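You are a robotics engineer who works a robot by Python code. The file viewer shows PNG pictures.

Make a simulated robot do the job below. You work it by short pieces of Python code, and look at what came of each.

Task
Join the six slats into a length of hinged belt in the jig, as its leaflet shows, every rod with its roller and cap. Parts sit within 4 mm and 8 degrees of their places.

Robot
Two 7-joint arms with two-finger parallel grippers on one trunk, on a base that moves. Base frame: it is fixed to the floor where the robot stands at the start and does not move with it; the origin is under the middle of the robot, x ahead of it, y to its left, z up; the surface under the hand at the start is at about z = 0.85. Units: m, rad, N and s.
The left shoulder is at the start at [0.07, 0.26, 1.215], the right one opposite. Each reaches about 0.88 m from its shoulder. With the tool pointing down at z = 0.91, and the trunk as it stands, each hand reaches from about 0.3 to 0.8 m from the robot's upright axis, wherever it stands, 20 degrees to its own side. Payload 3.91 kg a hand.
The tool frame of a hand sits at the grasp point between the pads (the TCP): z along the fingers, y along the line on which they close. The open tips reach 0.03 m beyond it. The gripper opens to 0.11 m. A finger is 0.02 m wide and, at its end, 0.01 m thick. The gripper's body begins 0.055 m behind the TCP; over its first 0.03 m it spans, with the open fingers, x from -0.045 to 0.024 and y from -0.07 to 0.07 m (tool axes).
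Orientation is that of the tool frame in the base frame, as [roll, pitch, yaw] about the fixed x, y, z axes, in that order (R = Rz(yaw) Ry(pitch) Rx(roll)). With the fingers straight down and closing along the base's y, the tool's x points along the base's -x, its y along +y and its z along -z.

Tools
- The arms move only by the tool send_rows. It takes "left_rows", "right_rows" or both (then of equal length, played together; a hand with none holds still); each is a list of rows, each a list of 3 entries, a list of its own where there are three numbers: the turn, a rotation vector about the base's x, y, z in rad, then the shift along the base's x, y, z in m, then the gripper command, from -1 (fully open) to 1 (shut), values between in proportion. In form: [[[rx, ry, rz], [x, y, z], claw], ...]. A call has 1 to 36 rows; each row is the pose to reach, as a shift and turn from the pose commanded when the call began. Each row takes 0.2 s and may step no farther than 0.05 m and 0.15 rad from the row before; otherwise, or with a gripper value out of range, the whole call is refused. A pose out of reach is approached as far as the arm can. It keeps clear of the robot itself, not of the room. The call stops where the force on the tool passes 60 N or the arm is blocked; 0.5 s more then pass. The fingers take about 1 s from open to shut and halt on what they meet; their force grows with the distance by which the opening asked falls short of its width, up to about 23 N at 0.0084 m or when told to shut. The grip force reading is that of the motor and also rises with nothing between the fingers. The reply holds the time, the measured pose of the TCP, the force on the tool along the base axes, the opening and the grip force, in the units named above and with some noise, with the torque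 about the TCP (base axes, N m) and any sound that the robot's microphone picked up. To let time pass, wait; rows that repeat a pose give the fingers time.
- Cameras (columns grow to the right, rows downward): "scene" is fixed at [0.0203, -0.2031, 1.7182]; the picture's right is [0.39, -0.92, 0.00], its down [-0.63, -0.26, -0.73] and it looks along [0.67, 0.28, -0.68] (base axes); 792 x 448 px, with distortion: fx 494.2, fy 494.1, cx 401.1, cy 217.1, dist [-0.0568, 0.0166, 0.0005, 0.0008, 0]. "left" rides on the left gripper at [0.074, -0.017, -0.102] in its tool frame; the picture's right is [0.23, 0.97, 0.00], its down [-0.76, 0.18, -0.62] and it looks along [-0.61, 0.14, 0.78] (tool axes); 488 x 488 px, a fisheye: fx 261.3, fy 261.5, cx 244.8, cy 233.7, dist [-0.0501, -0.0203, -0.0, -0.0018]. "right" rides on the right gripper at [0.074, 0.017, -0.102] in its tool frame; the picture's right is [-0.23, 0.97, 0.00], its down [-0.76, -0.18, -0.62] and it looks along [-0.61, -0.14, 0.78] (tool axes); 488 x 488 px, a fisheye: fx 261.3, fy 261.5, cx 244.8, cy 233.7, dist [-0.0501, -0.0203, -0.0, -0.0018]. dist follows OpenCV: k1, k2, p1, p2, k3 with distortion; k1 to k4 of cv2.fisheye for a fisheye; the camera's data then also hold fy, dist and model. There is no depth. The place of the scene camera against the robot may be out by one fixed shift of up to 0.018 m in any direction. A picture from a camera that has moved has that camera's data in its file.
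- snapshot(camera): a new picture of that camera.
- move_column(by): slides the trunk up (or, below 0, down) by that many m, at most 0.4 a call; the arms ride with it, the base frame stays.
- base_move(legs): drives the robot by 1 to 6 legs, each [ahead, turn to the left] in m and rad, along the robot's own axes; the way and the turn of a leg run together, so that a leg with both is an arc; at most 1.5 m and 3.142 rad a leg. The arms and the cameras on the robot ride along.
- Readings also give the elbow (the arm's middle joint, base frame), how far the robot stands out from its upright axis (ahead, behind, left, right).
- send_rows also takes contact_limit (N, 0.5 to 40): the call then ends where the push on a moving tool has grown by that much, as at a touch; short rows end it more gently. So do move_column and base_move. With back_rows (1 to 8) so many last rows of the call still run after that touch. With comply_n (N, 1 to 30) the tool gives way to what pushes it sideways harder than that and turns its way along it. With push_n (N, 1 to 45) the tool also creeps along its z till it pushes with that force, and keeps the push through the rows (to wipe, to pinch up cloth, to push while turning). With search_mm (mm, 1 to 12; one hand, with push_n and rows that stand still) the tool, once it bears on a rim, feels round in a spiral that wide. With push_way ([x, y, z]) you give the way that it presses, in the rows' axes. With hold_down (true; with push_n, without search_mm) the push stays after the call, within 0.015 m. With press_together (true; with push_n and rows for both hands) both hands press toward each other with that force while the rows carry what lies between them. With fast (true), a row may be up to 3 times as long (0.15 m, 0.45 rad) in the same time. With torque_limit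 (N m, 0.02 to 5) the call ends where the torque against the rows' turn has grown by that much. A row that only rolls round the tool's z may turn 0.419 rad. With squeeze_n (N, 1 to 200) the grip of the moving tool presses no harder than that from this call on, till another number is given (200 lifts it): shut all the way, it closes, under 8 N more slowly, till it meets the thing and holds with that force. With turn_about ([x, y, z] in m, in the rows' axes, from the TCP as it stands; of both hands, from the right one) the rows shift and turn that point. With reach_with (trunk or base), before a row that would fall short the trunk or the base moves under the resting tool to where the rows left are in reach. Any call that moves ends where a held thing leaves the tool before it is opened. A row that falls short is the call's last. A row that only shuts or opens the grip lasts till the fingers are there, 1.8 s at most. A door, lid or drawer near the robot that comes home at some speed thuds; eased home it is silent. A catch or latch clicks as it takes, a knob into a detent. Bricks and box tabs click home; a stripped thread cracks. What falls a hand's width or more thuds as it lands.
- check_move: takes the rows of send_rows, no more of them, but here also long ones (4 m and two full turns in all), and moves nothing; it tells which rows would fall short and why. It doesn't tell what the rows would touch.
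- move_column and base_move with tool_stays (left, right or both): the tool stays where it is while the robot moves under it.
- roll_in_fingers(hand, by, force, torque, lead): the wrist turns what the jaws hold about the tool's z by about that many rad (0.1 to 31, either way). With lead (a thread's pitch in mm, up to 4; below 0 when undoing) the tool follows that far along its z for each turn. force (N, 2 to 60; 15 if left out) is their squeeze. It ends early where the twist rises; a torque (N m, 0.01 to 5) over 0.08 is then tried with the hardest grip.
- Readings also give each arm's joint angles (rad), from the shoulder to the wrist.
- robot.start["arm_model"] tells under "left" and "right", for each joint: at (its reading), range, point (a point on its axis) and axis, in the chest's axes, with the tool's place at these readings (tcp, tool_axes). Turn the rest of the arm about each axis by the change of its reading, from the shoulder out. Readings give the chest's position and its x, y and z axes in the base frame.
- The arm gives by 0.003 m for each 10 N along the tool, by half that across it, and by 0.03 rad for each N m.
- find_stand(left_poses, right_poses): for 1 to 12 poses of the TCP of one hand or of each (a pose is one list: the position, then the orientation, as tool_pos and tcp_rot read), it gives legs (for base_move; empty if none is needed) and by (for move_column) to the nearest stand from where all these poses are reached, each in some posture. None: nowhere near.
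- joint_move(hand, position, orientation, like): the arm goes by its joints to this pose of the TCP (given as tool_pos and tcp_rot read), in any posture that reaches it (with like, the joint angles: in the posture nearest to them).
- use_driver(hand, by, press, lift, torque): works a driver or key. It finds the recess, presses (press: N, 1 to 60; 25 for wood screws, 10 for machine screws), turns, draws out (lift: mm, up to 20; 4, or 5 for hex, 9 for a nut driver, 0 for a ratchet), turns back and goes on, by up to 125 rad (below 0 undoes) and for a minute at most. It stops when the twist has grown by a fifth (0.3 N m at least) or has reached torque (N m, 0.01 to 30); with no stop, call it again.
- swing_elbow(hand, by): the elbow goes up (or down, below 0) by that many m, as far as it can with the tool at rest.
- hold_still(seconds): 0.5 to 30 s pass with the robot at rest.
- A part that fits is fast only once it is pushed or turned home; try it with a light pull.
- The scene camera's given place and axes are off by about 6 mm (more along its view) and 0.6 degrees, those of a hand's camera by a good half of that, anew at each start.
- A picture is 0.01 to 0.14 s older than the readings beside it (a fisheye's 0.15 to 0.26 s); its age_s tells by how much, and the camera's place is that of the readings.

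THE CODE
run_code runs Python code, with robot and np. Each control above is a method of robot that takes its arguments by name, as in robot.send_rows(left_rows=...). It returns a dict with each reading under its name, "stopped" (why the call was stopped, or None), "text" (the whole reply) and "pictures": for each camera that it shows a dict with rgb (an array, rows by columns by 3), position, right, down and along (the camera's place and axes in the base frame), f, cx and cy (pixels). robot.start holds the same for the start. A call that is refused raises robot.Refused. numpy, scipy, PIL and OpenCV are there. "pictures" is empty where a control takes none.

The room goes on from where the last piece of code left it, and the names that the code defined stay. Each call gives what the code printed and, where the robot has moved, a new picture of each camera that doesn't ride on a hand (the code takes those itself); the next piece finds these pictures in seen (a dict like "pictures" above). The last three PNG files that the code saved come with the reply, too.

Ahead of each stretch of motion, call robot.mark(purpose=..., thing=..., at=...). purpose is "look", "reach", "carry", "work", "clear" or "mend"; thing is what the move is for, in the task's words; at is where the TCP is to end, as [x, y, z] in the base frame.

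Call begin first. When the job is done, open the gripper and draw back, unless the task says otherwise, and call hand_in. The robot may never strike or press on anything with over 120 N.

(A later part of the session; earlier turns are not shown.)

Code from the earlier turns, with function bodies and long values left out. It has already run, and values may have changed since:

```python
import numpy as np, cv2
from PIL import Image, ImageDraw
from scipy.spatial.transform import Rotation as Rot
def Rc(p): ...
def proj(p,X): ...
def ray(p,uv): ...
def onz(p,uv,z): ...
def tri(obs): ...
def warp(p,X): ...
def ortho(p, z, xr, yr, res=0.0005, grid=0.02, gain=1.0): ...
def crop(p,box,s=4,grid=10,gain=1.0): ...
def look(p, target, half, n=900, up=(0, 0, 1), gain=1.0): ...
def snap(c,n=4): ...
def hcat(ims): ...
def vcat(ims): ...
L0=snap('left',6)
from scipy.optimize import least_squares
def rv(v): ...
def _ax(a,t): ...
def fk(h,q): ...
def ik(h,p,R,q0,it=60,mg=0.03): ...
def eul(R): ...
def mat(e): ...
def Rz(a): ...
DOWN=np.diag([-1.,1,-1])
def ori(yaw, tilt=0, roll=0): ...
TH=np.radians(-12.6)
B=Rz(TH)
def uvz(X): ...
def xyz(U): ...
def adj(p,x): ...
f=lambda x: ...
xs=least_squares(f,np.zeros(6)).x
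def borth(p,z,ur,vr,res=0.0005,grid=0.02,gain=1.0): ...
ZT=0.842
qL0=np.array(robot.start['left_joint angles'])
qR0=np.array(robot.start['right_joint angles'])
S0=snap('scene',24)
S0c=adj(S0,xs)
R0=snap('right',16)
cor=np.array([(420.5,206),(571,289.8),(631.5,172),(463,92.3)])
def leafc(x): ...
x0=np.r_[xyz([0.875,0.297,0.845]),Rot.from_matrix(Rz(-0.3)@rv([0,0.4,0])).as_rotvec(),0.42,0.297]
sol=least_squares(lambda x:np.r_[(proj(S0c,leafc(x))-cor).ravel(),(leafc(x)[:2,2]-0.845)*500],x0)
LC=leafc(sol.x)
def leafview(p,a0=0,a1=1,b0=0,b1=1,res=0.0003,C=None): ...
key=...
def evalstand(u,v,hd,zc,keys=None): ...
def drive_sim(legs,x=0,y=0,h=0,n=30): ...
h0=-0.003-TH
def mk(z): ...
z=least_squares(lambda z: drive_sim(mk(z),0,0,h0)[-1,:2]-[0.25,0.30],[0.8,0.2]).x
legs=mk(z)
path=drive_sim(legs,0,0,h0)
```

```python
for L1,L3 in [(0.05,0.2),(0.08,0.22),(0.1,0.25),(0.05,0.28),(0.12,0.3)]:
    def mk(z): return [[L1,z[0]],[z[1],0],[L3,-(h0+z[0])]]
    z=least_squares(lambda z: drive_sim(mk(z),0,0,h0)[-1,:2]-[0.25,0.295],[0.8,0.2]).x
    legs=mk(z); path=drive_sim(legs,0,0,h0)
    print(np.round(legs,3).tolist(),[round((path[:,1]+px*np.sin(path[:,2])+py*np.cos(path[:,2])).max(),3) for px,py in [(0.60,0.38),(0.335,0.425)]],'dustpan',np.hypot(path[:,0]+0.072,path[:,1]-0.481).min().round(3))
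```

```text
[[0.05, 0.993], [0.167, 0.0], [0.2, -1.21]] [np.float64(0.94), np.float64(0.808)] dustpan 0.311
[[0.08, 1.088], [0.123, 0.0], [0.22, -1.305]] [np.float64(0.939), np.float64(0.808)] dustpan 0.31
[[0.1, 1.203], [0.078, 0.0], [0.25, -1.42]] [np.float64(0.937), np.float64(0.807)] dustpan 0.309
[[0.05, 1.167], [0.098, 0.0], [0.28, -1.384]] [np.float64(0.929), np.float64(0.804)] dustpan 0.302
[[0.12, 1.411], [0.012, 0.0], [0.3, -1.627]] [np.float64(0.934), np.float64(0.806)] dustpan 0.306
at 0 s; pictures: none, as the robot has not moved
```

```python
src3 = r'''
ST={}; LOG=[]
def upd(r):
    for k,v in r.items():
        if k not in ('pictures',): ST[k]=v
    LOG.append({k:v for k,v in r.items() if k not in ('pictures','arm_model')}); return r
def pose(h): return uvz(ST[h+'_tool_pos']), B.T@mat(ST[h+'_tcp_rot'])
def angs(R,near):
    # yaw, tilt, roll (deg) of ori(), the yaw nearest to 'near'
    M=R@DOWN.T; y,r,t=Rot.from_matrix(M).as_euler('ZXY',degrees=True)
    return np.array([y+360*np.round((near-y)/360),-t,r])
YAW={'left':12.6,'right':12.6}; CLAW={'left':-1.,'right':-1.}
def cur(h):
    p,R=pose(h); a=angs(R,YAW[h]); YAW[h]=a[0]; return np.r_[p,a]
def claw(w): return float(np.clip(1-2*w/0.11,-1,1))
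def status(h=None):
    for k in ([h] if h else ['left','right']):
        print(k,np.round(cur(k),4),'w',ST[k+'_grip_width'],'ff',ST[k+'_finger_force'],'F',np.round(uvz(ST[k+'_contact_force']),1),'T',np.round(uvz(ST[k+'_wrist_torque']),2),'\n   q',np.round(ST[k+'_joint angles'],2),'elbow',np.round(uvz(ST[k+'_elbow']),3))
    print('   t',ST['clock'],'stopped',ST['stopped'],'chest',np.round(uvz(ST['chest position']),3))
def _len(a,b,v,w): return max(np.linalg.norm(b[:3]-a[:3])/v,Rot.from_matrix(ori(*b[3:6])@ori(*a[3:6]).T).magnitude()/w,abs(b[6]-a[6])/0.5)
def plan(h,wps,v=0.04,w=0.13,blend=0.03,ease=2.0,start=None):
    # wps: (u,v,z,yaw,tilt,roll,claw[,speed]); returns absolute samples, one for each row
    P=[np.r_[cur(h) if start is None else start,CLAW[h]]]+[np.array(x[:7],float) for x in wps]
    V=[x[7] if len(x)>7 else v for x in wps]
    D=[]; sp=[]
    L=[max(np.linalg.norm(P[i+1][:3]-P[i][:3]),1e-6) for i in range(len(wps))]
    fr=lambda i: min(0.45,blend/L[i])
    for i in range(len(wps)):
        a=0 if i==0 else fr(i); b=1 if i==len(wps)-1 else 1-fr(i)
        for s in np.linspace(a,b,60): D.append(P[i]+(P[i+1]-P[i])*s); sp.append(V[i])
        if i<len(wps)-1:
            A_=D[-1]; C_=P[i+1]+(P[i+2]-P[i+1])*fr(i+1)
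            for s in np.linspace(0,1,22)[1:-1]: D.append((1-s)**2*A_+2*s*(1-s)*P[i+1]+s*s*C_); sp.append(V[i]*(1-s)+V[i+1]*s)
    D=np.array(D); T=np.r_[0,np.cumsum([_len(D[i],D[i+1],sp[i+1],w)+1e-9 for i in range(len(D)-1)])]
    tot=T[-1]; e=min(ease,tot); n=max(1,int(np.ceil(tot+e-1e-6))); tt=np.arange(1,n+1)*(tot+e)/n
    s=np.where(tt<e,tt**2/(2*e+1e-12),np.where(tt>tot,tot-(tot+e-tt)**2/(2*e+1e-12),tt-e/2))
    return np.stack([np.interp(s,T,D[:,k]) for k in range(7)],1)
def torows(S,s0):
    R0=ori(*s0[3:6]); rows=[]; prev=np.zeros(3)
    for s in S:
        r=Rot.from_matrix(ori(*s[3:6])@R0.T).as_rotvec(); n=np.linalg.norm(r)
        if n>2:
            r2=r-r/n*2*np.pi
            if np.linalg.norm(r2-prev)<np.linalg.norm(r-prev): r=r2
        prev=r; rows.append([xyz(r).tolist(),xyz(s[:3]-s0[:3]).tolist(),float(np.clip(s[6],-1,1))])
    return rows
def play(Sd,check=False,**kw):
    n=max(len(S) for S in Sd.values()); Sd={h:np.vstack([S]+[S[-1:]]*(n-len(S))) for h,S in Sd.items()}
    s0={h:cur(h) for h in Sd}; k=int(np.ceil(n/36)); cuts=np.linspace(0,n,k+1).round().astype(int)
    if check:
        idx=np.unique(np.linspace(0,n-1,min(n,36)).round().astype(int))
        r=robot.check_move(**{h+'_rows':torows(S[idx],s0[h]) for h,S in Sd.items()}); return r
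    for a,b in zip(cuts[:-1],cuts[1:]):
        r=upd(robot.send_rows(**{h+'_rows':torows(S[a:b],s0[h]) for h,S in Sd.items()},**kw))
        for h,S in Sd.items():
            s0[h]=S[b-1,:6]; YAW[h]=S[b-1,3]; CLAW[h]=float(S[b-1,6])
        if r['stopped']: print('STOPPED',r['stopped']); break
    return r
def go(h,wps,check=False,v=0.04,w=0.13,blend=0.03,ease=2.0,**kw):
    return play({h:plan(h,wps,v,w,blend,ease)},check=check,**kw)
def mark(purpose,thing,at): robot.mark(purpose=purpose,thing=thing,at=[float(x) for x in xyz(at[:3])])
def tob(p):
    q=dict(p)
    for k in ['position','right','down','along']: q[k]=uvz(p[k])
    return q
def simpath(h,S,q0=None):
    c=uvz(ST['chest position']); Rb=B.T@np.array(ST['chest axes']).T
    q=np.array(ST[h+'_joint angles'] if q0 is None else q0); out=[]
    for s in S:
        q,e=ik(h,Rb.T@(s[:3]-c),Rb.T@ori(*s[3:6]),q,mg=0.005); pts=fk(h,q)[2]@Rb.T+c; out.append((q,e,pts))
    return out
'''
open('m.py','w').write(src3); exec(src3); upd(robot.start); status()
c=cur('left'); tgt=np.r_[uvz([0.47,0.27,1.14]),c[3],0,0,-1]
mark('reach','slat',[0.72,0.565,1.14])
r=go('left',[tgt]); status('left'); print(r['text']); print(r['pictures'].keys())
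```

```text
left [ 0.4722  0.4208  1.1759 12.6913  0.0573  0.034 ] w 0.1099 ff 0.0 F [-0.4  0.   0. ] T [-0.    0.01  0.03] 
   q [ 2.3   0.51 -2.14  1.51 -1.46  0.63  2.42] elbow [0.235 0.488 1.433]
right [ 0.557  -0.0966  1.2228 12.634  -0.0573 -0.034 ] w 0.11 ff 0.1 F [ 1.1  0.  -0.3] T [-0.    0.01  0.  ] 
   q [ 2.38  0.38 -2.04  1.59 -1.46  0.74  2.64] elbow [ 0.403 -0.293  1.467]
   t 0.0 stopped None chest [-0.001  0.     1.215]
left [ 0.4003  0.3652  1.1407 12.6915  0.1719  0.0913] w 0.1099 ff 0.1 F [-1.2 -0.2  1.1] T [-0.01  0.02 -0.02] 
   q [ 2.36  0.61 -2.11  1.99 -1.27  0.56  2.86] elbow [0.204 0.513 1.439]
   t 1.4 stopped None chest [-0.    -0.     1.215]
clock: 1.4
left_tool_pos: [0.4703, 0.2691, 1.1407]
left_tcp_rot: [3.14, 0.003, -3.14]
left_contact_force: [-1.2, 0.1, 1.1]
left_wrist_torque: [-0.01, 0.02, -0.02]
left_grip_width: 0.1099
left_finger_force: 0.1
left_joint angles: [2.363, 0.609, -2.108, 1.993, -1.274, 0.555, 2.864]
left_elbow: [0.311, 0.4563, 1.4386]
right_tool_pos: [0.5225, -0.2159, 1.2225]
right_tcp_rot: [-3.141, -0.001, -3.141]
right_contact_force: [-0.3, 0.0, 0.7]
right_wrist_torque: [0.06, 0.03, 0.01]
right_grip_width: 0.11
right_finger_force: 0.1
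right_joint angles: [2.379, 0.377, -2.035, 1.588, -1.459, 0.737, 2.646]
right_elbow: [0.3289, -0.3733, 1.4681]
left joints allow a turn about the tool's z of: [5.934, -0.175]
trunk travel left (down, up): [-0.725, 0.215]
robot x, y, heading: [0.0013, 0.0006, -0.003]
stands out: [0.575, 0.284, 0.532, 0.452]
chest position: [-0.0003, -0.0002, 1.2153]
chest axes: [[1.0, 0.0, -0.0001], [0.0, 1.0, 0.0001], [0.0001, -0.0001, 1.0]]
dict_keys([])
at 1 s; pictures: scene
```

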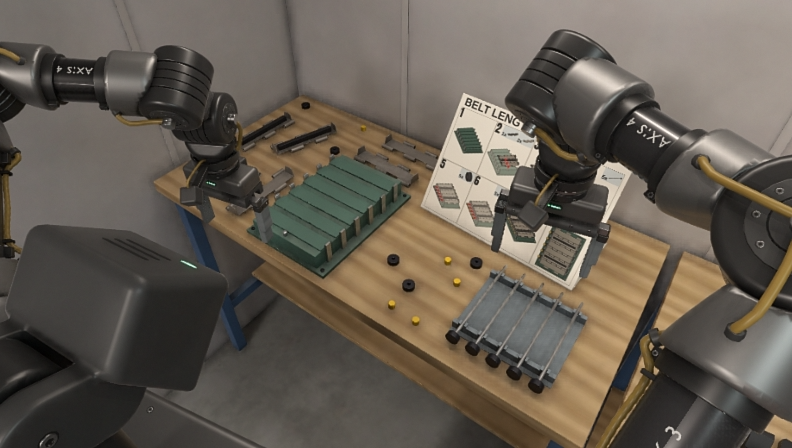

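```python
S1=snap('scene',12); L1=snap('left',6)
print(robot.snapshot(camera='left').keys())
L1_,L3_=0.05,0.19
def mk(z): return [[L1_,z[0]],[z[1],0],[L3_,-(h0+z[0])]]
z=least_squares(lambda z: drive_sim(mk(z),0,0,h0)[-1,:2]-[0.25,0.295],[0.8,0.2]).x
legs=[[float(a),float(b)] for a,b in mk(z)]; path=drive_sim(legs,0,0,h0)
print(legs,[round((path[:,1]+px*np.sin(path[:,2])+py*np.cos(path[:,2])).max(),3) for px,py in [(0.515,0.34),(0.311,0.456)]])
r=upd(robot.base_move(legs=legs)); print(r['text']); status()
L2=snap('left',6); R2=snap('right',8); S2=snap('scene',8)
print(S2['position'])
crop(L2,(0,0,488,330),s=3,grid=20,gain=1.2).save('a.png'); crop(R2,(0,0,488,330),s=3,grid=20).save('b.png')
borth(adj(S1,xs),0.848,(0.5,1.15),(0.25,1.0),res=0.0006,grid=0.05,gain=1.3).save('c.png')
```

```text
dict_keys(['stopped', 'text', 'taken', 'pictures'])
[[0.05, 0.9743070575505848], [0.17601877568256868, 0.0], [0.19, -1.1912185433018703]] [np.float64(0.853), np.float64(0.825)]
clock: 8.5
left_tool_pos: [0.8263, 0.3976, 1.1399]
left_tcp_rot: [-3.139, -0.001, 2.925]
left_contact_force: [0.4, -0.4, 0.3]
left_wrist_torque: [-0.02, 0.05, -0.03]
left_grip_width: 0.1099
left_finger_force: 0.2
left_joint angles: [2.36, 0.609, -2.107, 1.988, -1.278, 0.557, 2.859]
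left_elbow: [0.7094, 0.6159, 1.4341]
right_tool_pos: [0.7705, -0.0855, 1.2237]
right_tcp_rot: [-3.14, 0.001, 2.923]
right_contact_force: [0.6, 0.4, -0.1]
right_wrist_torque: [-0.02, -0.02, 0.0]
right_grip_width: 0.11
right_finger_force: 0.0
right_joint angles: [2.379, 0.377, -2.032, 1.585, -1.463, 0.735, 2.644]
right_elbow: [0.548, -0.1999, 1.4643]
trunk travel left (down, up): [-0.726, 0.214]
robot x, y, heading: [0.3077, 0.2375, -0.22]
stands out: [0.574, 0.284, 0.534, 0.45]
chest position: [0.3073, 0.2362, 1.2155]
chest axes: [[0.9763, -0.2162, 0.0004], [0.2162, 0.9763, -0.001], [-0.0002, 0.0011, 1.0]]
left [ 0.7197  0.5683  1.1399  0.1903 -0.0573 -0.1485] w 0.1099 ff 0.2 F [ 0.5 -0.3  0.3] T [-0.03  0.04 -0.03] 
   q [ 2.36  0.61 -2.11  1.99 -1.28  0.56  2.86] elbow [0.558 0.756 1.434]
right [ 0.7706  0.0846  1.2237  0.0755  0.0573 -0.0913] w 0.11 ff 0.0 F [ 0.5  0.5 -0.1] T [-0.02 -0.02  0.  ] 
   q [ 2.38  0.38 -2.03  1.58 -1.46  0.74  2.64] elbow [ 0.578 -0.076  1.464]
   t 8.5 stopped None chest [0.248 0.298 1.216]
[ 0.0203 -0.2031  1.7182]
at 9 s; pictures: scene, a.png, b.png, c.png
```

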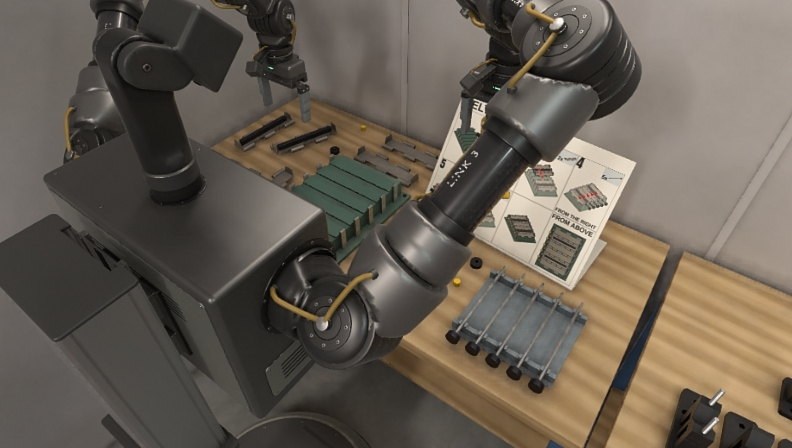

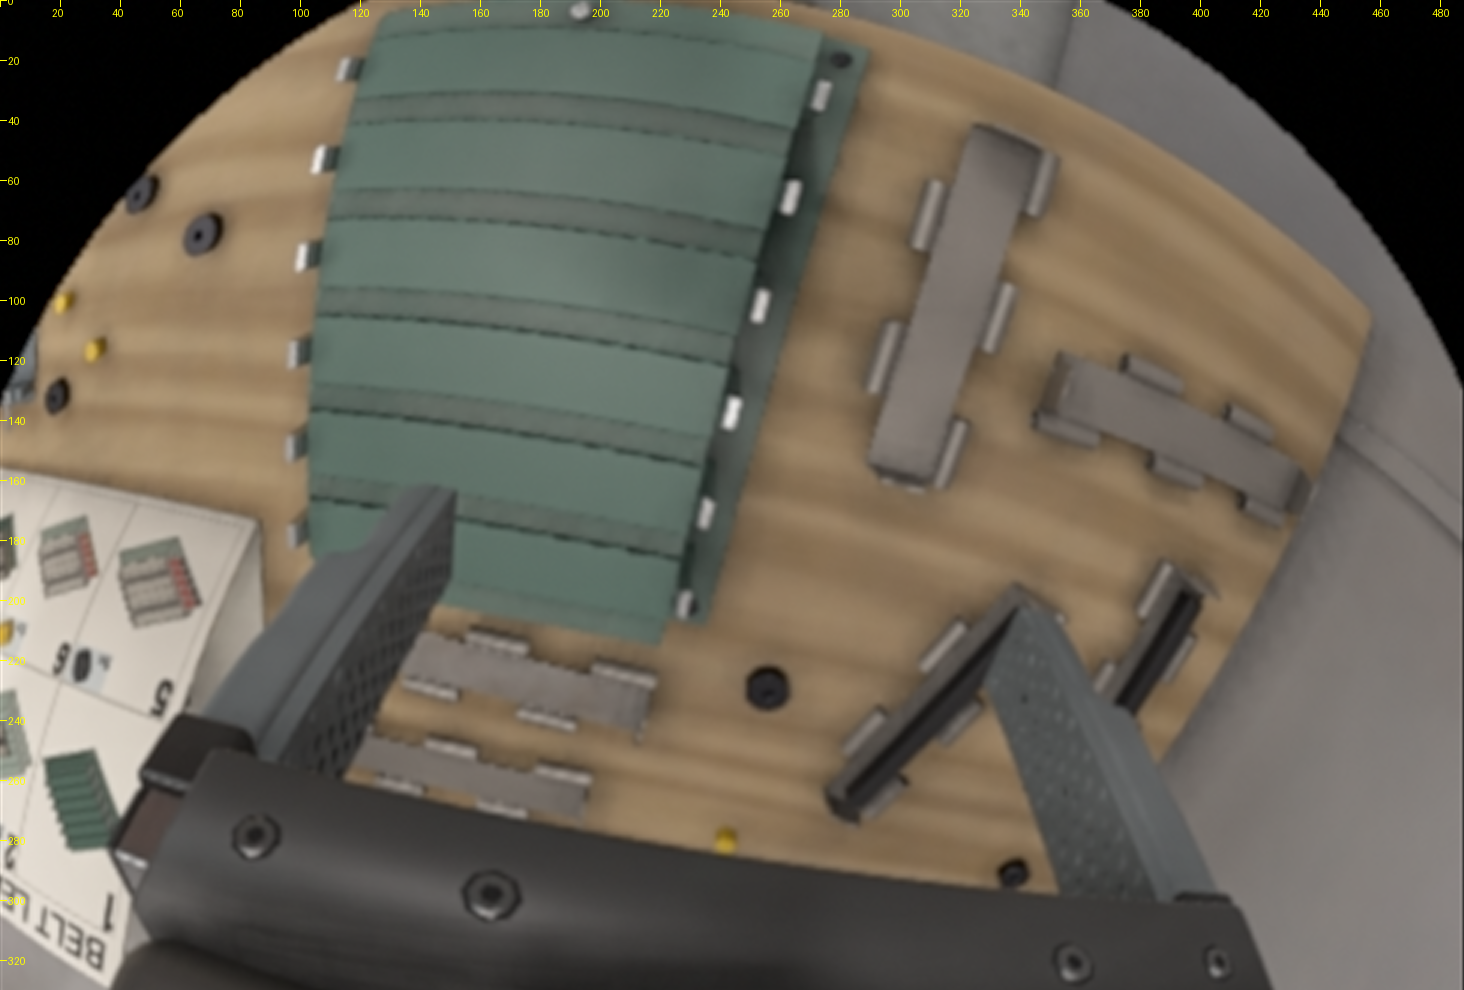

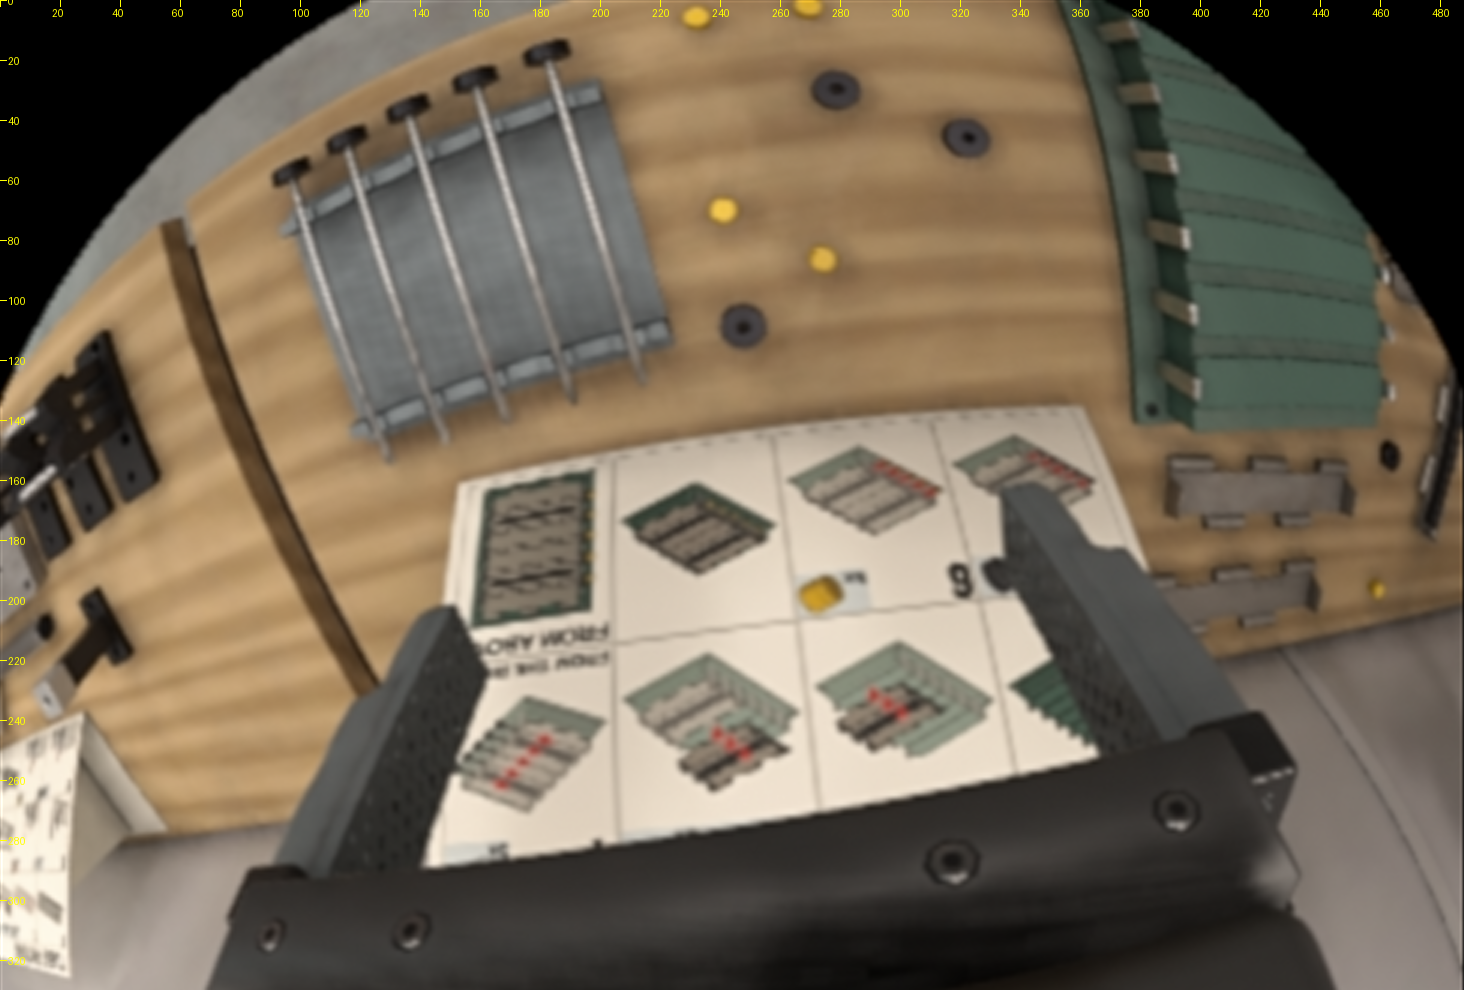

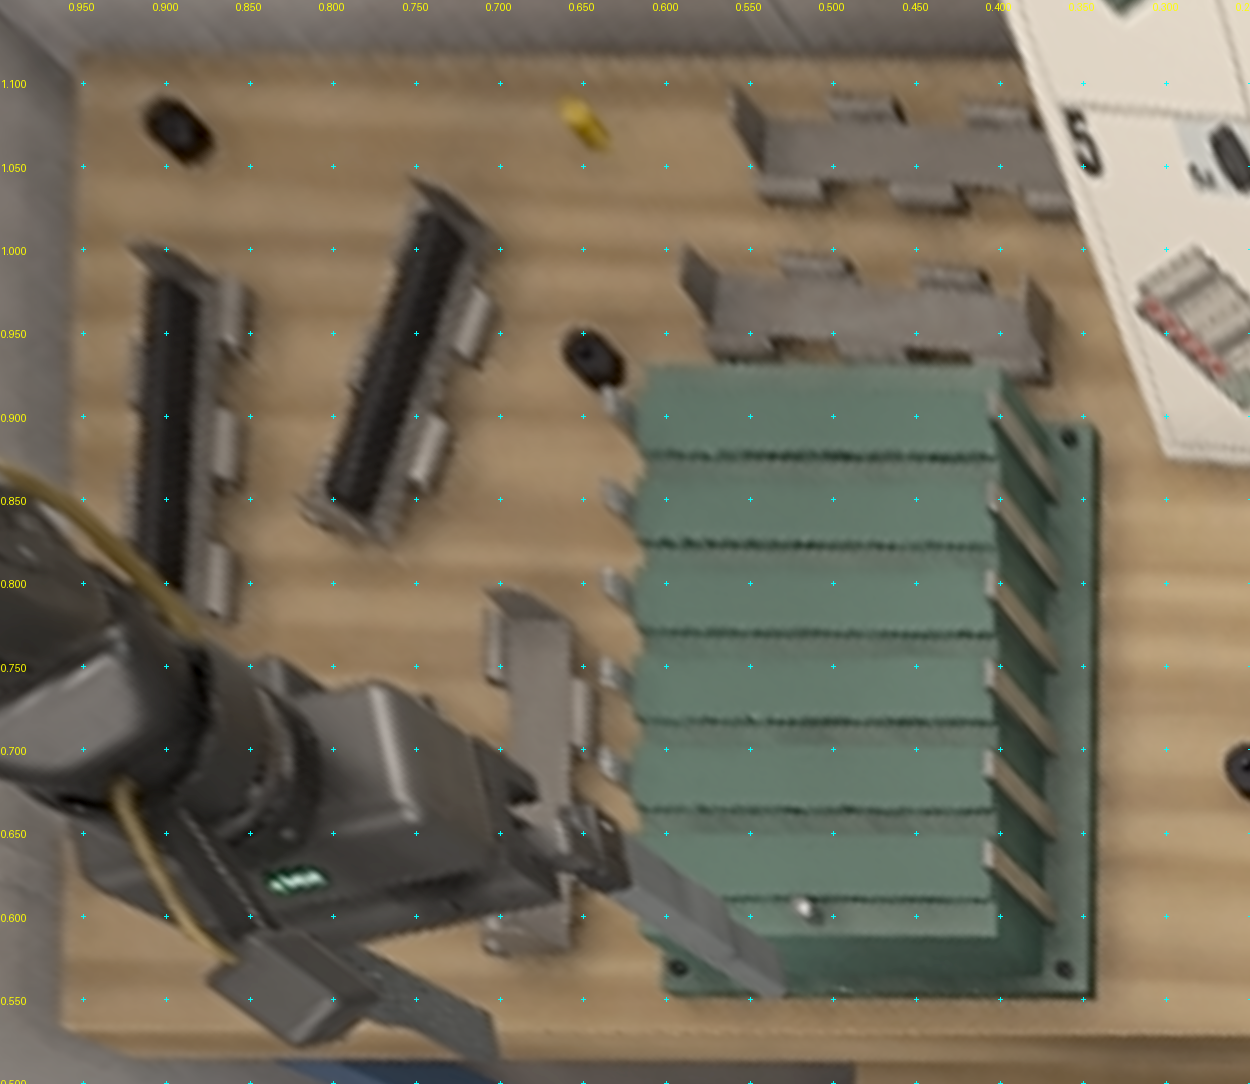

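```python
S2=snap('scene',20)
hcat([leafview(adj(S2,xs),0.45,1.02,0,1.05,0.0003),leafview(R2,0.2,1.02,0,1.05,0.0003).resize((870,768))]).save('a.png')
borth(L2,0.846,(0.53,1.13),(0.3,0.98),res=0.0005,grid=0.05,gain=1.3).save('b.png')
borth(L2,0.892,(0.53,0.93),(0.32,0.62),res=0.0004,grid=0.02,gain=1.2).save('c.png')
```

```text
at 9 s; pictures: a.png, b.png, c.png
```

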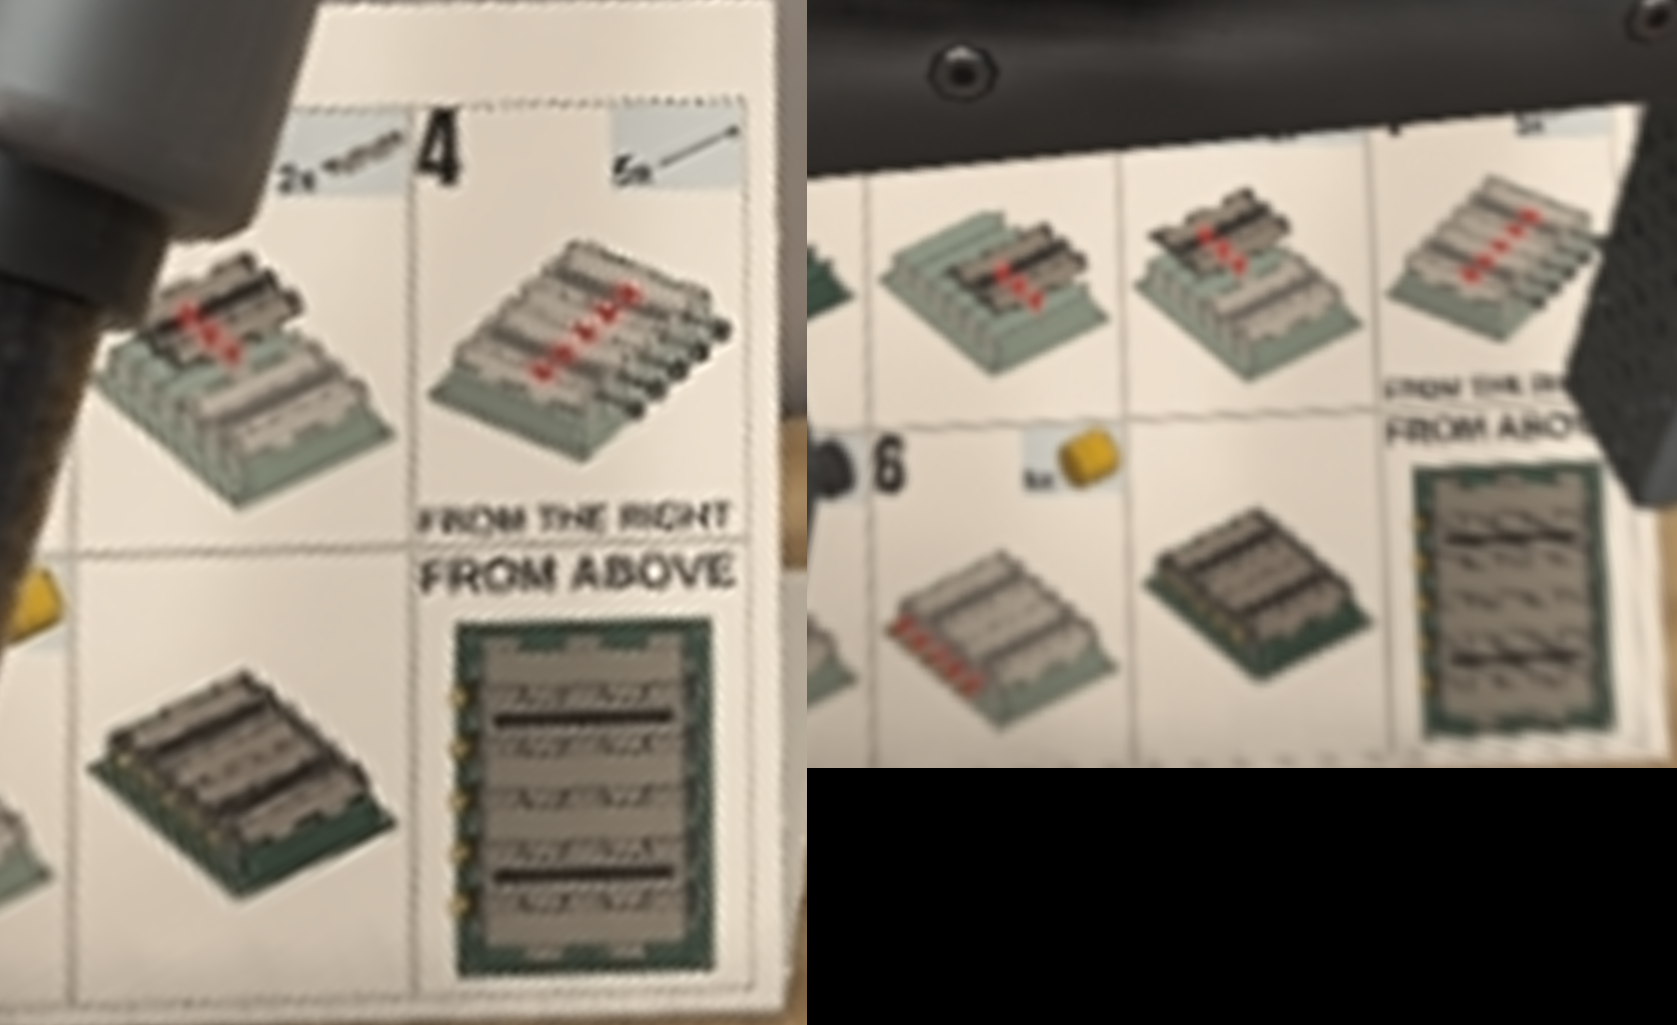

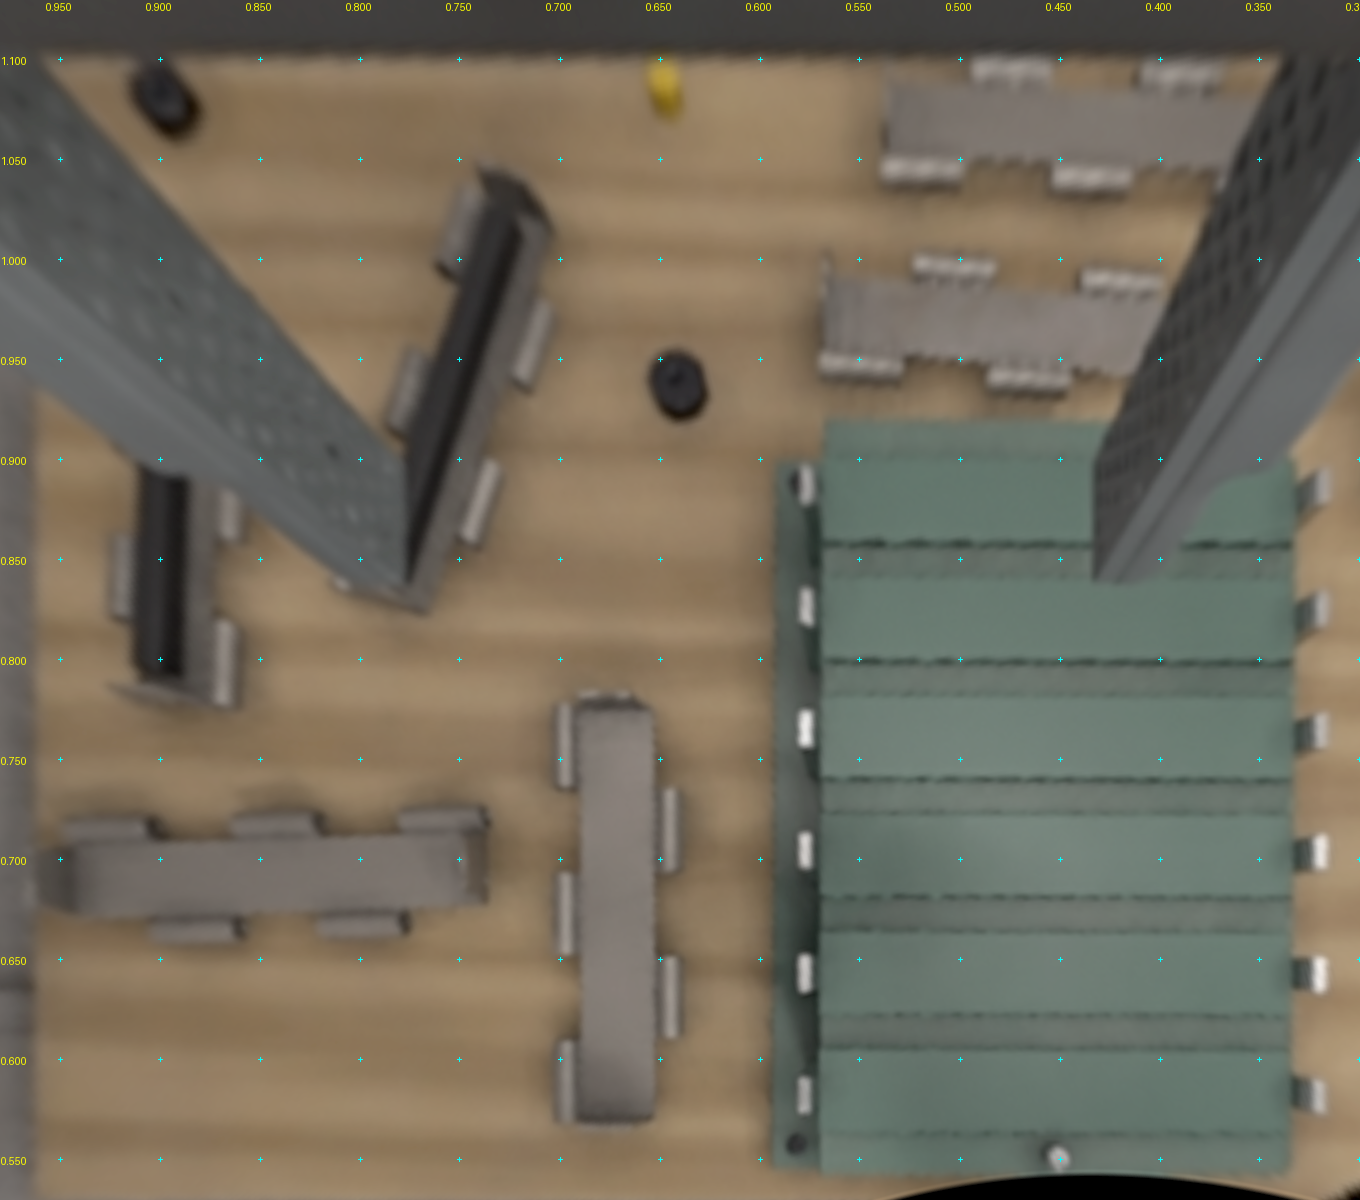

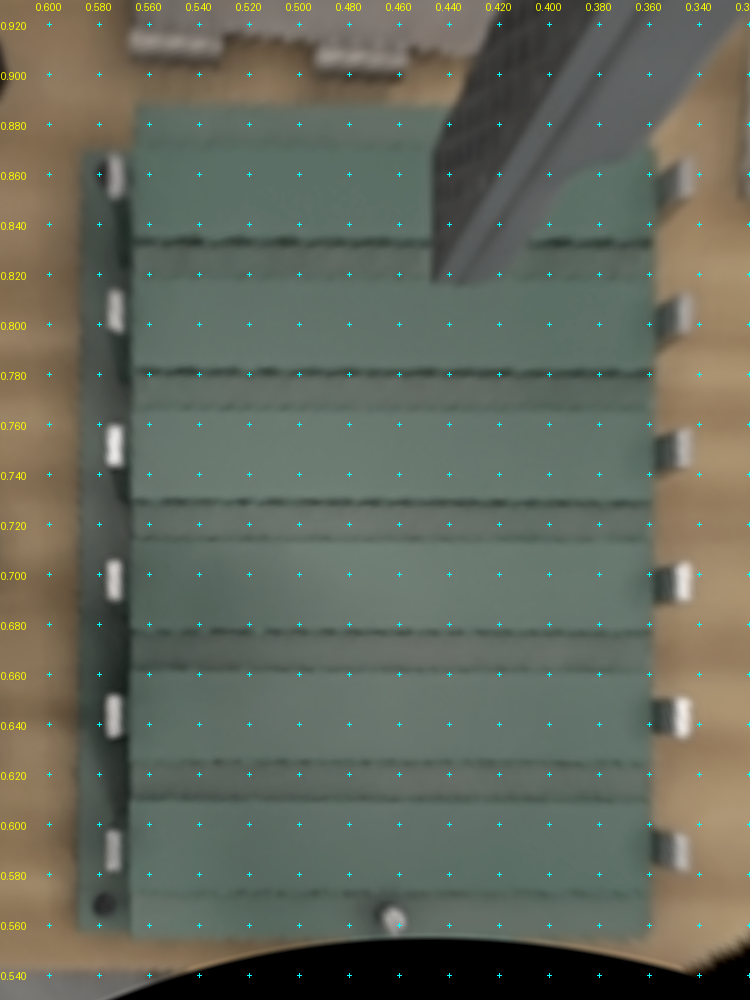

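```python
from scipy import ndimage as ndi
V={'L0':(tob(L0),'left',0),'L1':(tob(L1),'left',0),'L2':(tob(L2),'left',1),'R0':(tob(R0),'right',0),'R2':(tob(R2),'right',1),'S0':(tob(S0),'scene',0)}
def score(a,kind):
    a=np.asarray(a,np.float32)
    if kind=='y': return (a[...,0]-a[...,2])/(a[...,0]+a[...,2]+20)
    if kind=='k': return -a[...,0]
    if kind=='g': return -a[...,1]
    if kind=='w': return a[...,0]
def blob(p,uv,rad,kind,up=4):
    n=int(rad*2+3); g=np.arange(-n*up,n*up+1)/up
    U,W=np.meshgrid(uv[0]+g,uv[1]+g)
    a=cv2.remap(np.asarray(p['rgb'],np.float32),U.astype(np.float32),W.astype(np.float32),cv2.INTER_CUBIC)
    s=score(a,kind); R=np.hypot(U-uv[0],W-uv[1]); sm=ndi.gaussian_filter(s,up*0.7)
    i=np.unravel_index(np.argmax(np.where(R<rad+2,sm,-1e9)),s.shape); c=np.array([U[i],W[i]])
    for it in range(3):
        R=np.hypot(U-c[0],W-c[1]); bg=np.median(s[(R>rad*1.3+1)&(R<rad*1.3+3)]); fg=np.percentile(s[R<rad*0.7+0.3],50)
        m=s>(bg+fg)/2; lab,_=ndi.label(m); m=ndi.binary_fill_holes(lab==lab[i]); c=np.array([U[m].mean(),W[m].mean()])
    return c,np.sqrt(m.sum()/np.pi)/up,a,m
PT={'cap1':([0.579,0.173,0.852],0.008,'y'),'cap2':([0.574,0.109,0.852],0.008,'y'),'cap3':([0.708,0.093,0.852],0.008,'y'),'cap4':([0.752,0.142,0.852],0.008,'y'),'cap5':([1.07,0.645,0.852],0.008,'y'),
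'rol1':([0.683,0.245,0.852],0.014,'k'),'rol2':([0.643,0.174,0.852],0.014,'k'),'rol3':([0.787,0.086,0.852],0.014,'k'),'rol4':([0.933,0.64,0.852],0.014,'k'),'rol5':([1.072,0.893,0.852],0.014,'k'),
'scr1':([0.566,0.356,0.853],0.005,'g'),'scr2':([0.562,0.581,0.853],0.005,'g'),'scr3':([0.885,0.356,0.853],0.005,'g'),'pin':([0.563,0.462,0.895],0.004,'w')}
for i in range(5): PT['head%d'%i]=([0.58,0.025-0.045*i,0.868],0.012,'k')
def sheet(PT,views,VV=None):
    obs={}; rows=[]
    for vn in views:
        p=V[vn][0]; p=VV[vn] if VV else (tob(S0c) if vn=='S0' else p); ims=[]
        for n,(X,r,kind) in PT.items():
            uv=proj(p,X); t=Image.new('RGB',(80,92)); rad=r*p['f']/np.linalg.norm(X-p['position'])
            if 3<uv[0]<p['rgb'].shape[1]-3 and 3<uv[1]<p['rgb'].shape[0]-3:
                try:
                    c,rr,a,m=blob(p,uv,rad,kind); a=a.clip(0,255).astype(np.uint8); a[m^ndi.binary_erosion(m)]=(255,0,0)
                    t.paste(Image.fromarray(a).resize((80,80)),(0,12)); obs[vn,n]=(c,rr/rad)
                except Exception as e: pass
            ImageDraw.Draw(t).text((0,0),vn+' '+n); ims.append(t)
        rows.append(hcat(ims))
    return obs,vcat(rows)
obs,im=sheet(PT,list(V)); im.save('a.png')
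```

```text
at 9 s; pictures: a.png
```

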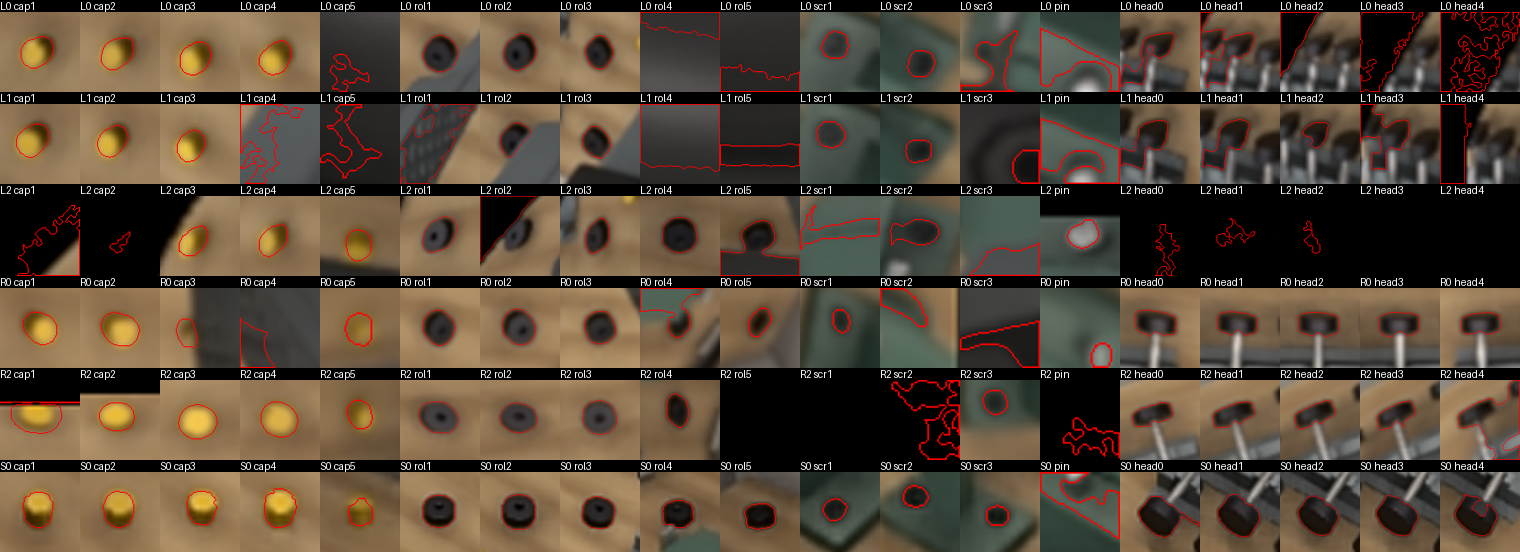

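```python
good={'L0':'cap1 cap2 cap3 cap4 rol1 rol2 rol3 scr1 scr2','L1':'cap1 cap2 cap3 scr1 scr2','L2':'cap3 cap4 cap5 rol1 rol3 rol4 pin','R0':'cap1 cap2 cap5 rol1 rol2 rol3 rol5 scr1 pin head0 head1 head2 head3 head4','R2':'cap2 cap3 cap4 cap5 rol1 rol2 rol3 rol4 scr3 head0 head1 head2 head3','S0':'cap1 cap2 cap3 cap4 cap5 rol1 rol2 rol3 rol5 scr1 scr2 scr3 head1 head2 head3'}
OBS={(v,n):obs[v,n][0] for v in good for n in good[v].split()}
XP={n:np.array(PT[n][0],float) for n in PT}
CAL={'left':np.zeros(6),'right':np.zeros(6),'scene':np.zeros(6)}
def cadj(p,x):
    q=dict(p); R=Rc(p); q['position']=p['position']+R@x[:3]; R=R@rv(x[3:6]); q['right'],q['down'],q['along']=R.T
    return q
def badj(p,b):
    q=dict(p); R=Rz(b[2]); c=np.array([0.25,0.3,0]); q['position']=R@(p['position']-c)+c+[b[0],b[1],0]
    for k in ['right','down','along']: q[k]=R@p[k]
    return q
VADJ={}; STAND={0:np.zeros(3),1:np.zeros(3)}; REF=1; SIG={}
def BA(verbose=True,extra=None,vp=0.0005,vr=0.002):
    vs=[v for v in V if any(k[0]==v for k in OBS)]; ns=[n for n in XP if any(k[1]==n for k in OBS)]; sts=[s for s in STAND if s!=REF]
    x0=np.concatenate([CAL[c] for c in ['left','right','scene']]+[STAND[s] for s in sts]+[VADJ.get(v,np.zeros(6)) for v in vs]+[XP[n] for n in ns])
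    o1=18; o2=o1+3*len(sts); o3=o2+6*len(vs); ci={'left':0,'right':6,'scene':12}
    idx={v:[ns.index(k[1]) for k in OBS if k[0]==v] for v in vs}; uv={v:np.array([OBS[k] for k in OBS if k[0]==v]) for v in vs}
    sg={v:np.array([SIG.get(k,0.3) for k in OBS if k[0]==v])[:,None] for v in vs}
    def cam(x,v):
        p,c,s=V[v]; i=vs.index(v); q=cadj(cadj(p,x[ci[c]:ci[c]+6]),x[o2+6*i:o2+6*i+6])
        if s!=REF and c!='scene': j=sts.index(s); q=badj(q,x[o1+3*j:o1+3*j+3])
        return q
    def f(x):
        X=x[o3:].reshape(-1,3); r=[((proj(cam(x,v),X[idx[v]])-uv[v])/sg[v]).ravel() for v in vs]
        r+=[x[0:3]/0.003,x[3:6]/0.006,x[6:9]/0.003,x[9:12]/0.006,x[12:15]/0.015,x[15:18]/0.012,x[o1:o2]/np.tile([0.003,0.003,0.004],len(sts)),x[o2:o3]/np.tile([vp]*3+[vr]*3,len(vs))]
        D=dict(zip(ns,X)); r.append(extra(D) if extra else [])
        r.append((X-np.array([XP[n] for n in ns])).ravel()/0.1)
        return np.concatenate(r)
    s=least_squares(f,x0,loss='soft_l1',f_scale=2,x_scale=1e-3); x=s.x; sd=np.sqrt(np.diag(np.linalg.inv(s.jac.T@s.jac)))
    for c in ci: CAL[c]=x[ci[c]:ci[c]+6]
    for j,st in enumerate(sts): STAND[st]=x[o1+3*j:o1+3*j+3]
    for i,v in enumerate(vs): VADJ[v]=x[o2+6*i:o2+6*i+6]
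    for i,n in enumerate(ns): XP[n]=x[o3+3*i:o3+3*i+3]
    VV={v:cam(x,v) for v in vs}
    if verbose:
        for c in ci: print(c,CAL[c]*1000,'sd',np.round(sd[ci[c]:ci[c]+6]*1000,1))
        print(STAND)
        for v in vs:
            e=np.linalg.norm(proj(VV[v],np.array([XP[ns[i]] for i in idx[v]]))-uv[v],axis=1); print(v,np.round(VADJ[v]*1000,1),'rms %.2f'%np.sqrt((e**2).mean()),[(ns[i],round(float(a),1)) for i,a in zip(idx[v],e) if a>0.7])
        if verbose!=2:
            for i,n in enumerate(ns): print(n,XP[n],np.round(sd[o3+3*i:o3+3*i+3]*1000,1))
    return VV
def ex(D):
    r=[]
    for g in ['cap','rol','scr','head','post']:
        z=np.array([D[n][2] for n in D if n.startswith(g)])
        if len(z): r+=list((z-z.mean())/0.0004)
    return np.array(r)
VV=BA(extra=ex)
```

```text
left [ 0.6792  0.1041  1.7574  2.3481  2.769  -1.7044] sd [2.7 2.4 2.4 3.8 3.6 3.3]
right [-0.2867  0.4618 -2.2009 -0.7878  0.6873  3.3066] sd [2.5 2.4 2.4 3.5 3.2 3.4]
scene [13.7336 18.2649  9.8382  4.2188  1.993  -7.5363] sd [5.  3.9 5.9 3.2 4.4 4. ]
{0: array([-0.0016,  0.0003, -0.0001]), 1: array([0., 0., 0.])}
L0 [-0.  -0.  -0.4  1.1 -1.6 -0.9] rms 0.16 []
L1 [ 0.   0.3  0.4 -3.5  1.4 -0.6] rms 0.12 []
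L2 [ 0.  -0.3  0.1  2.1  0.5  1.4] rms 0.14 []
R0 [-0.1 -0.2 -0.1  1.3 -0.3 -0.8] rms 0.12 []
R2 [ 0.1  0.2  0.1 -1.4  0.3  1.2] rms 0.11 []
S0 [ 0.   0.   0.   0.1  0.1 -0.2] rms 0.13 []
cap1 [0.5764 0.1736 0.8542] [2.6 2.5 3.7]
cap2 [0.5721 0.1098 0.8541] [2.6 2.7 3.7]
cap3 [0.7091 0.0932 0.8541] [2.7 2.7 3.7]
cap4 [0.7523 0.1429 0.8542] [2.8 2.6 3.7]
cap5 [1.0703 0.6468 0.8541] [4.7 3.9 3.7]
rol1 [0.6816 0.2469 0.8513] [2.6 2.4 3.7]
rol2 [0.6411 0.1752 0.8512] [2.6 2.5 3.7]
rol3 [0.7859 0.0873 0.8514] [2.9 2.7 3.8]
rol4 [0.9292 0.641  0.8514] [3.7 3.6 3.7]
rol5 [1.0679 0.892  0.8513] [5.5 5.8 3.8]
scr1 [0.56   0.3548 0.8577] [2.7 2.5 3.8]
scr2 [0.5606 0.5822 0.8578] [3.  3.5 3.8]
scr3 [0.8784 0.3541 0.8578] [3.3 2.6 3.8]
pin [0.5652 0.4676 0.9078] [2.7 2.6 3.6]
head0 [0.5735 0.0225 0.8695] [2.7 2.9 3.7]
head1 [ 0.5736 -0.0214  0.8695] [2.8 3.1 3.7]
head2 [ 0.5738 -0.0656  0.8695] [2.8 3.2 3.7]
head3 [ 0.5738 -0.1102  0.8694] [2.9 3.4 3.7]
head4 [ 0.5735 -0.1534  0.8695] [3.  3.7 3.7]
at 9 s; pictures: none, as the robot has not moved
```

```python
def cal(p,c): return cadj(tob(p),CAL[c])
def shot(c,n=5):
    p=snap(c,n); q=cal(p,c); q['raw']=tob(p); q['cam']=c
    if c!='scene': q['tool']=cur(c); q['w']=ST[c+'_grip_width']
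    return q
mark('reach','slat',[0.672,0.675,0.93])
r=go('left',[(0.68,0.665,0.99,0,0,0,claw(0.085)),(0.672,0.675,0.93,0,0,0,claw(0.08))]); status('left')
L3=shot('left',8)
crop(L3,(0,0,488,330),s=3,grid=20,gain=1.2).save('a.png')
ortho(L3,0.852,(0.55,0.85),(0.55,0.97),res=0.0003,grid=0.02,gain=1.3).save('b.png')
```

```text
left [ 0.6726  0.6738  0.9288  0.0181 -0.0573  0.1485] w 0.08 ff 0.0 F [-0.2  0.1  0. ] T [ 0.02 -0.02  0.03] 
   q [ 1.96  0.95 -2.23  2.13 -1.17  0.01  2.68] elbow [0.547 0.853 1.286]
   t 10.9 stopped None chest [0.248 0.297 1.215]
at 11 s; pictures: scene, a.png, b.png
```

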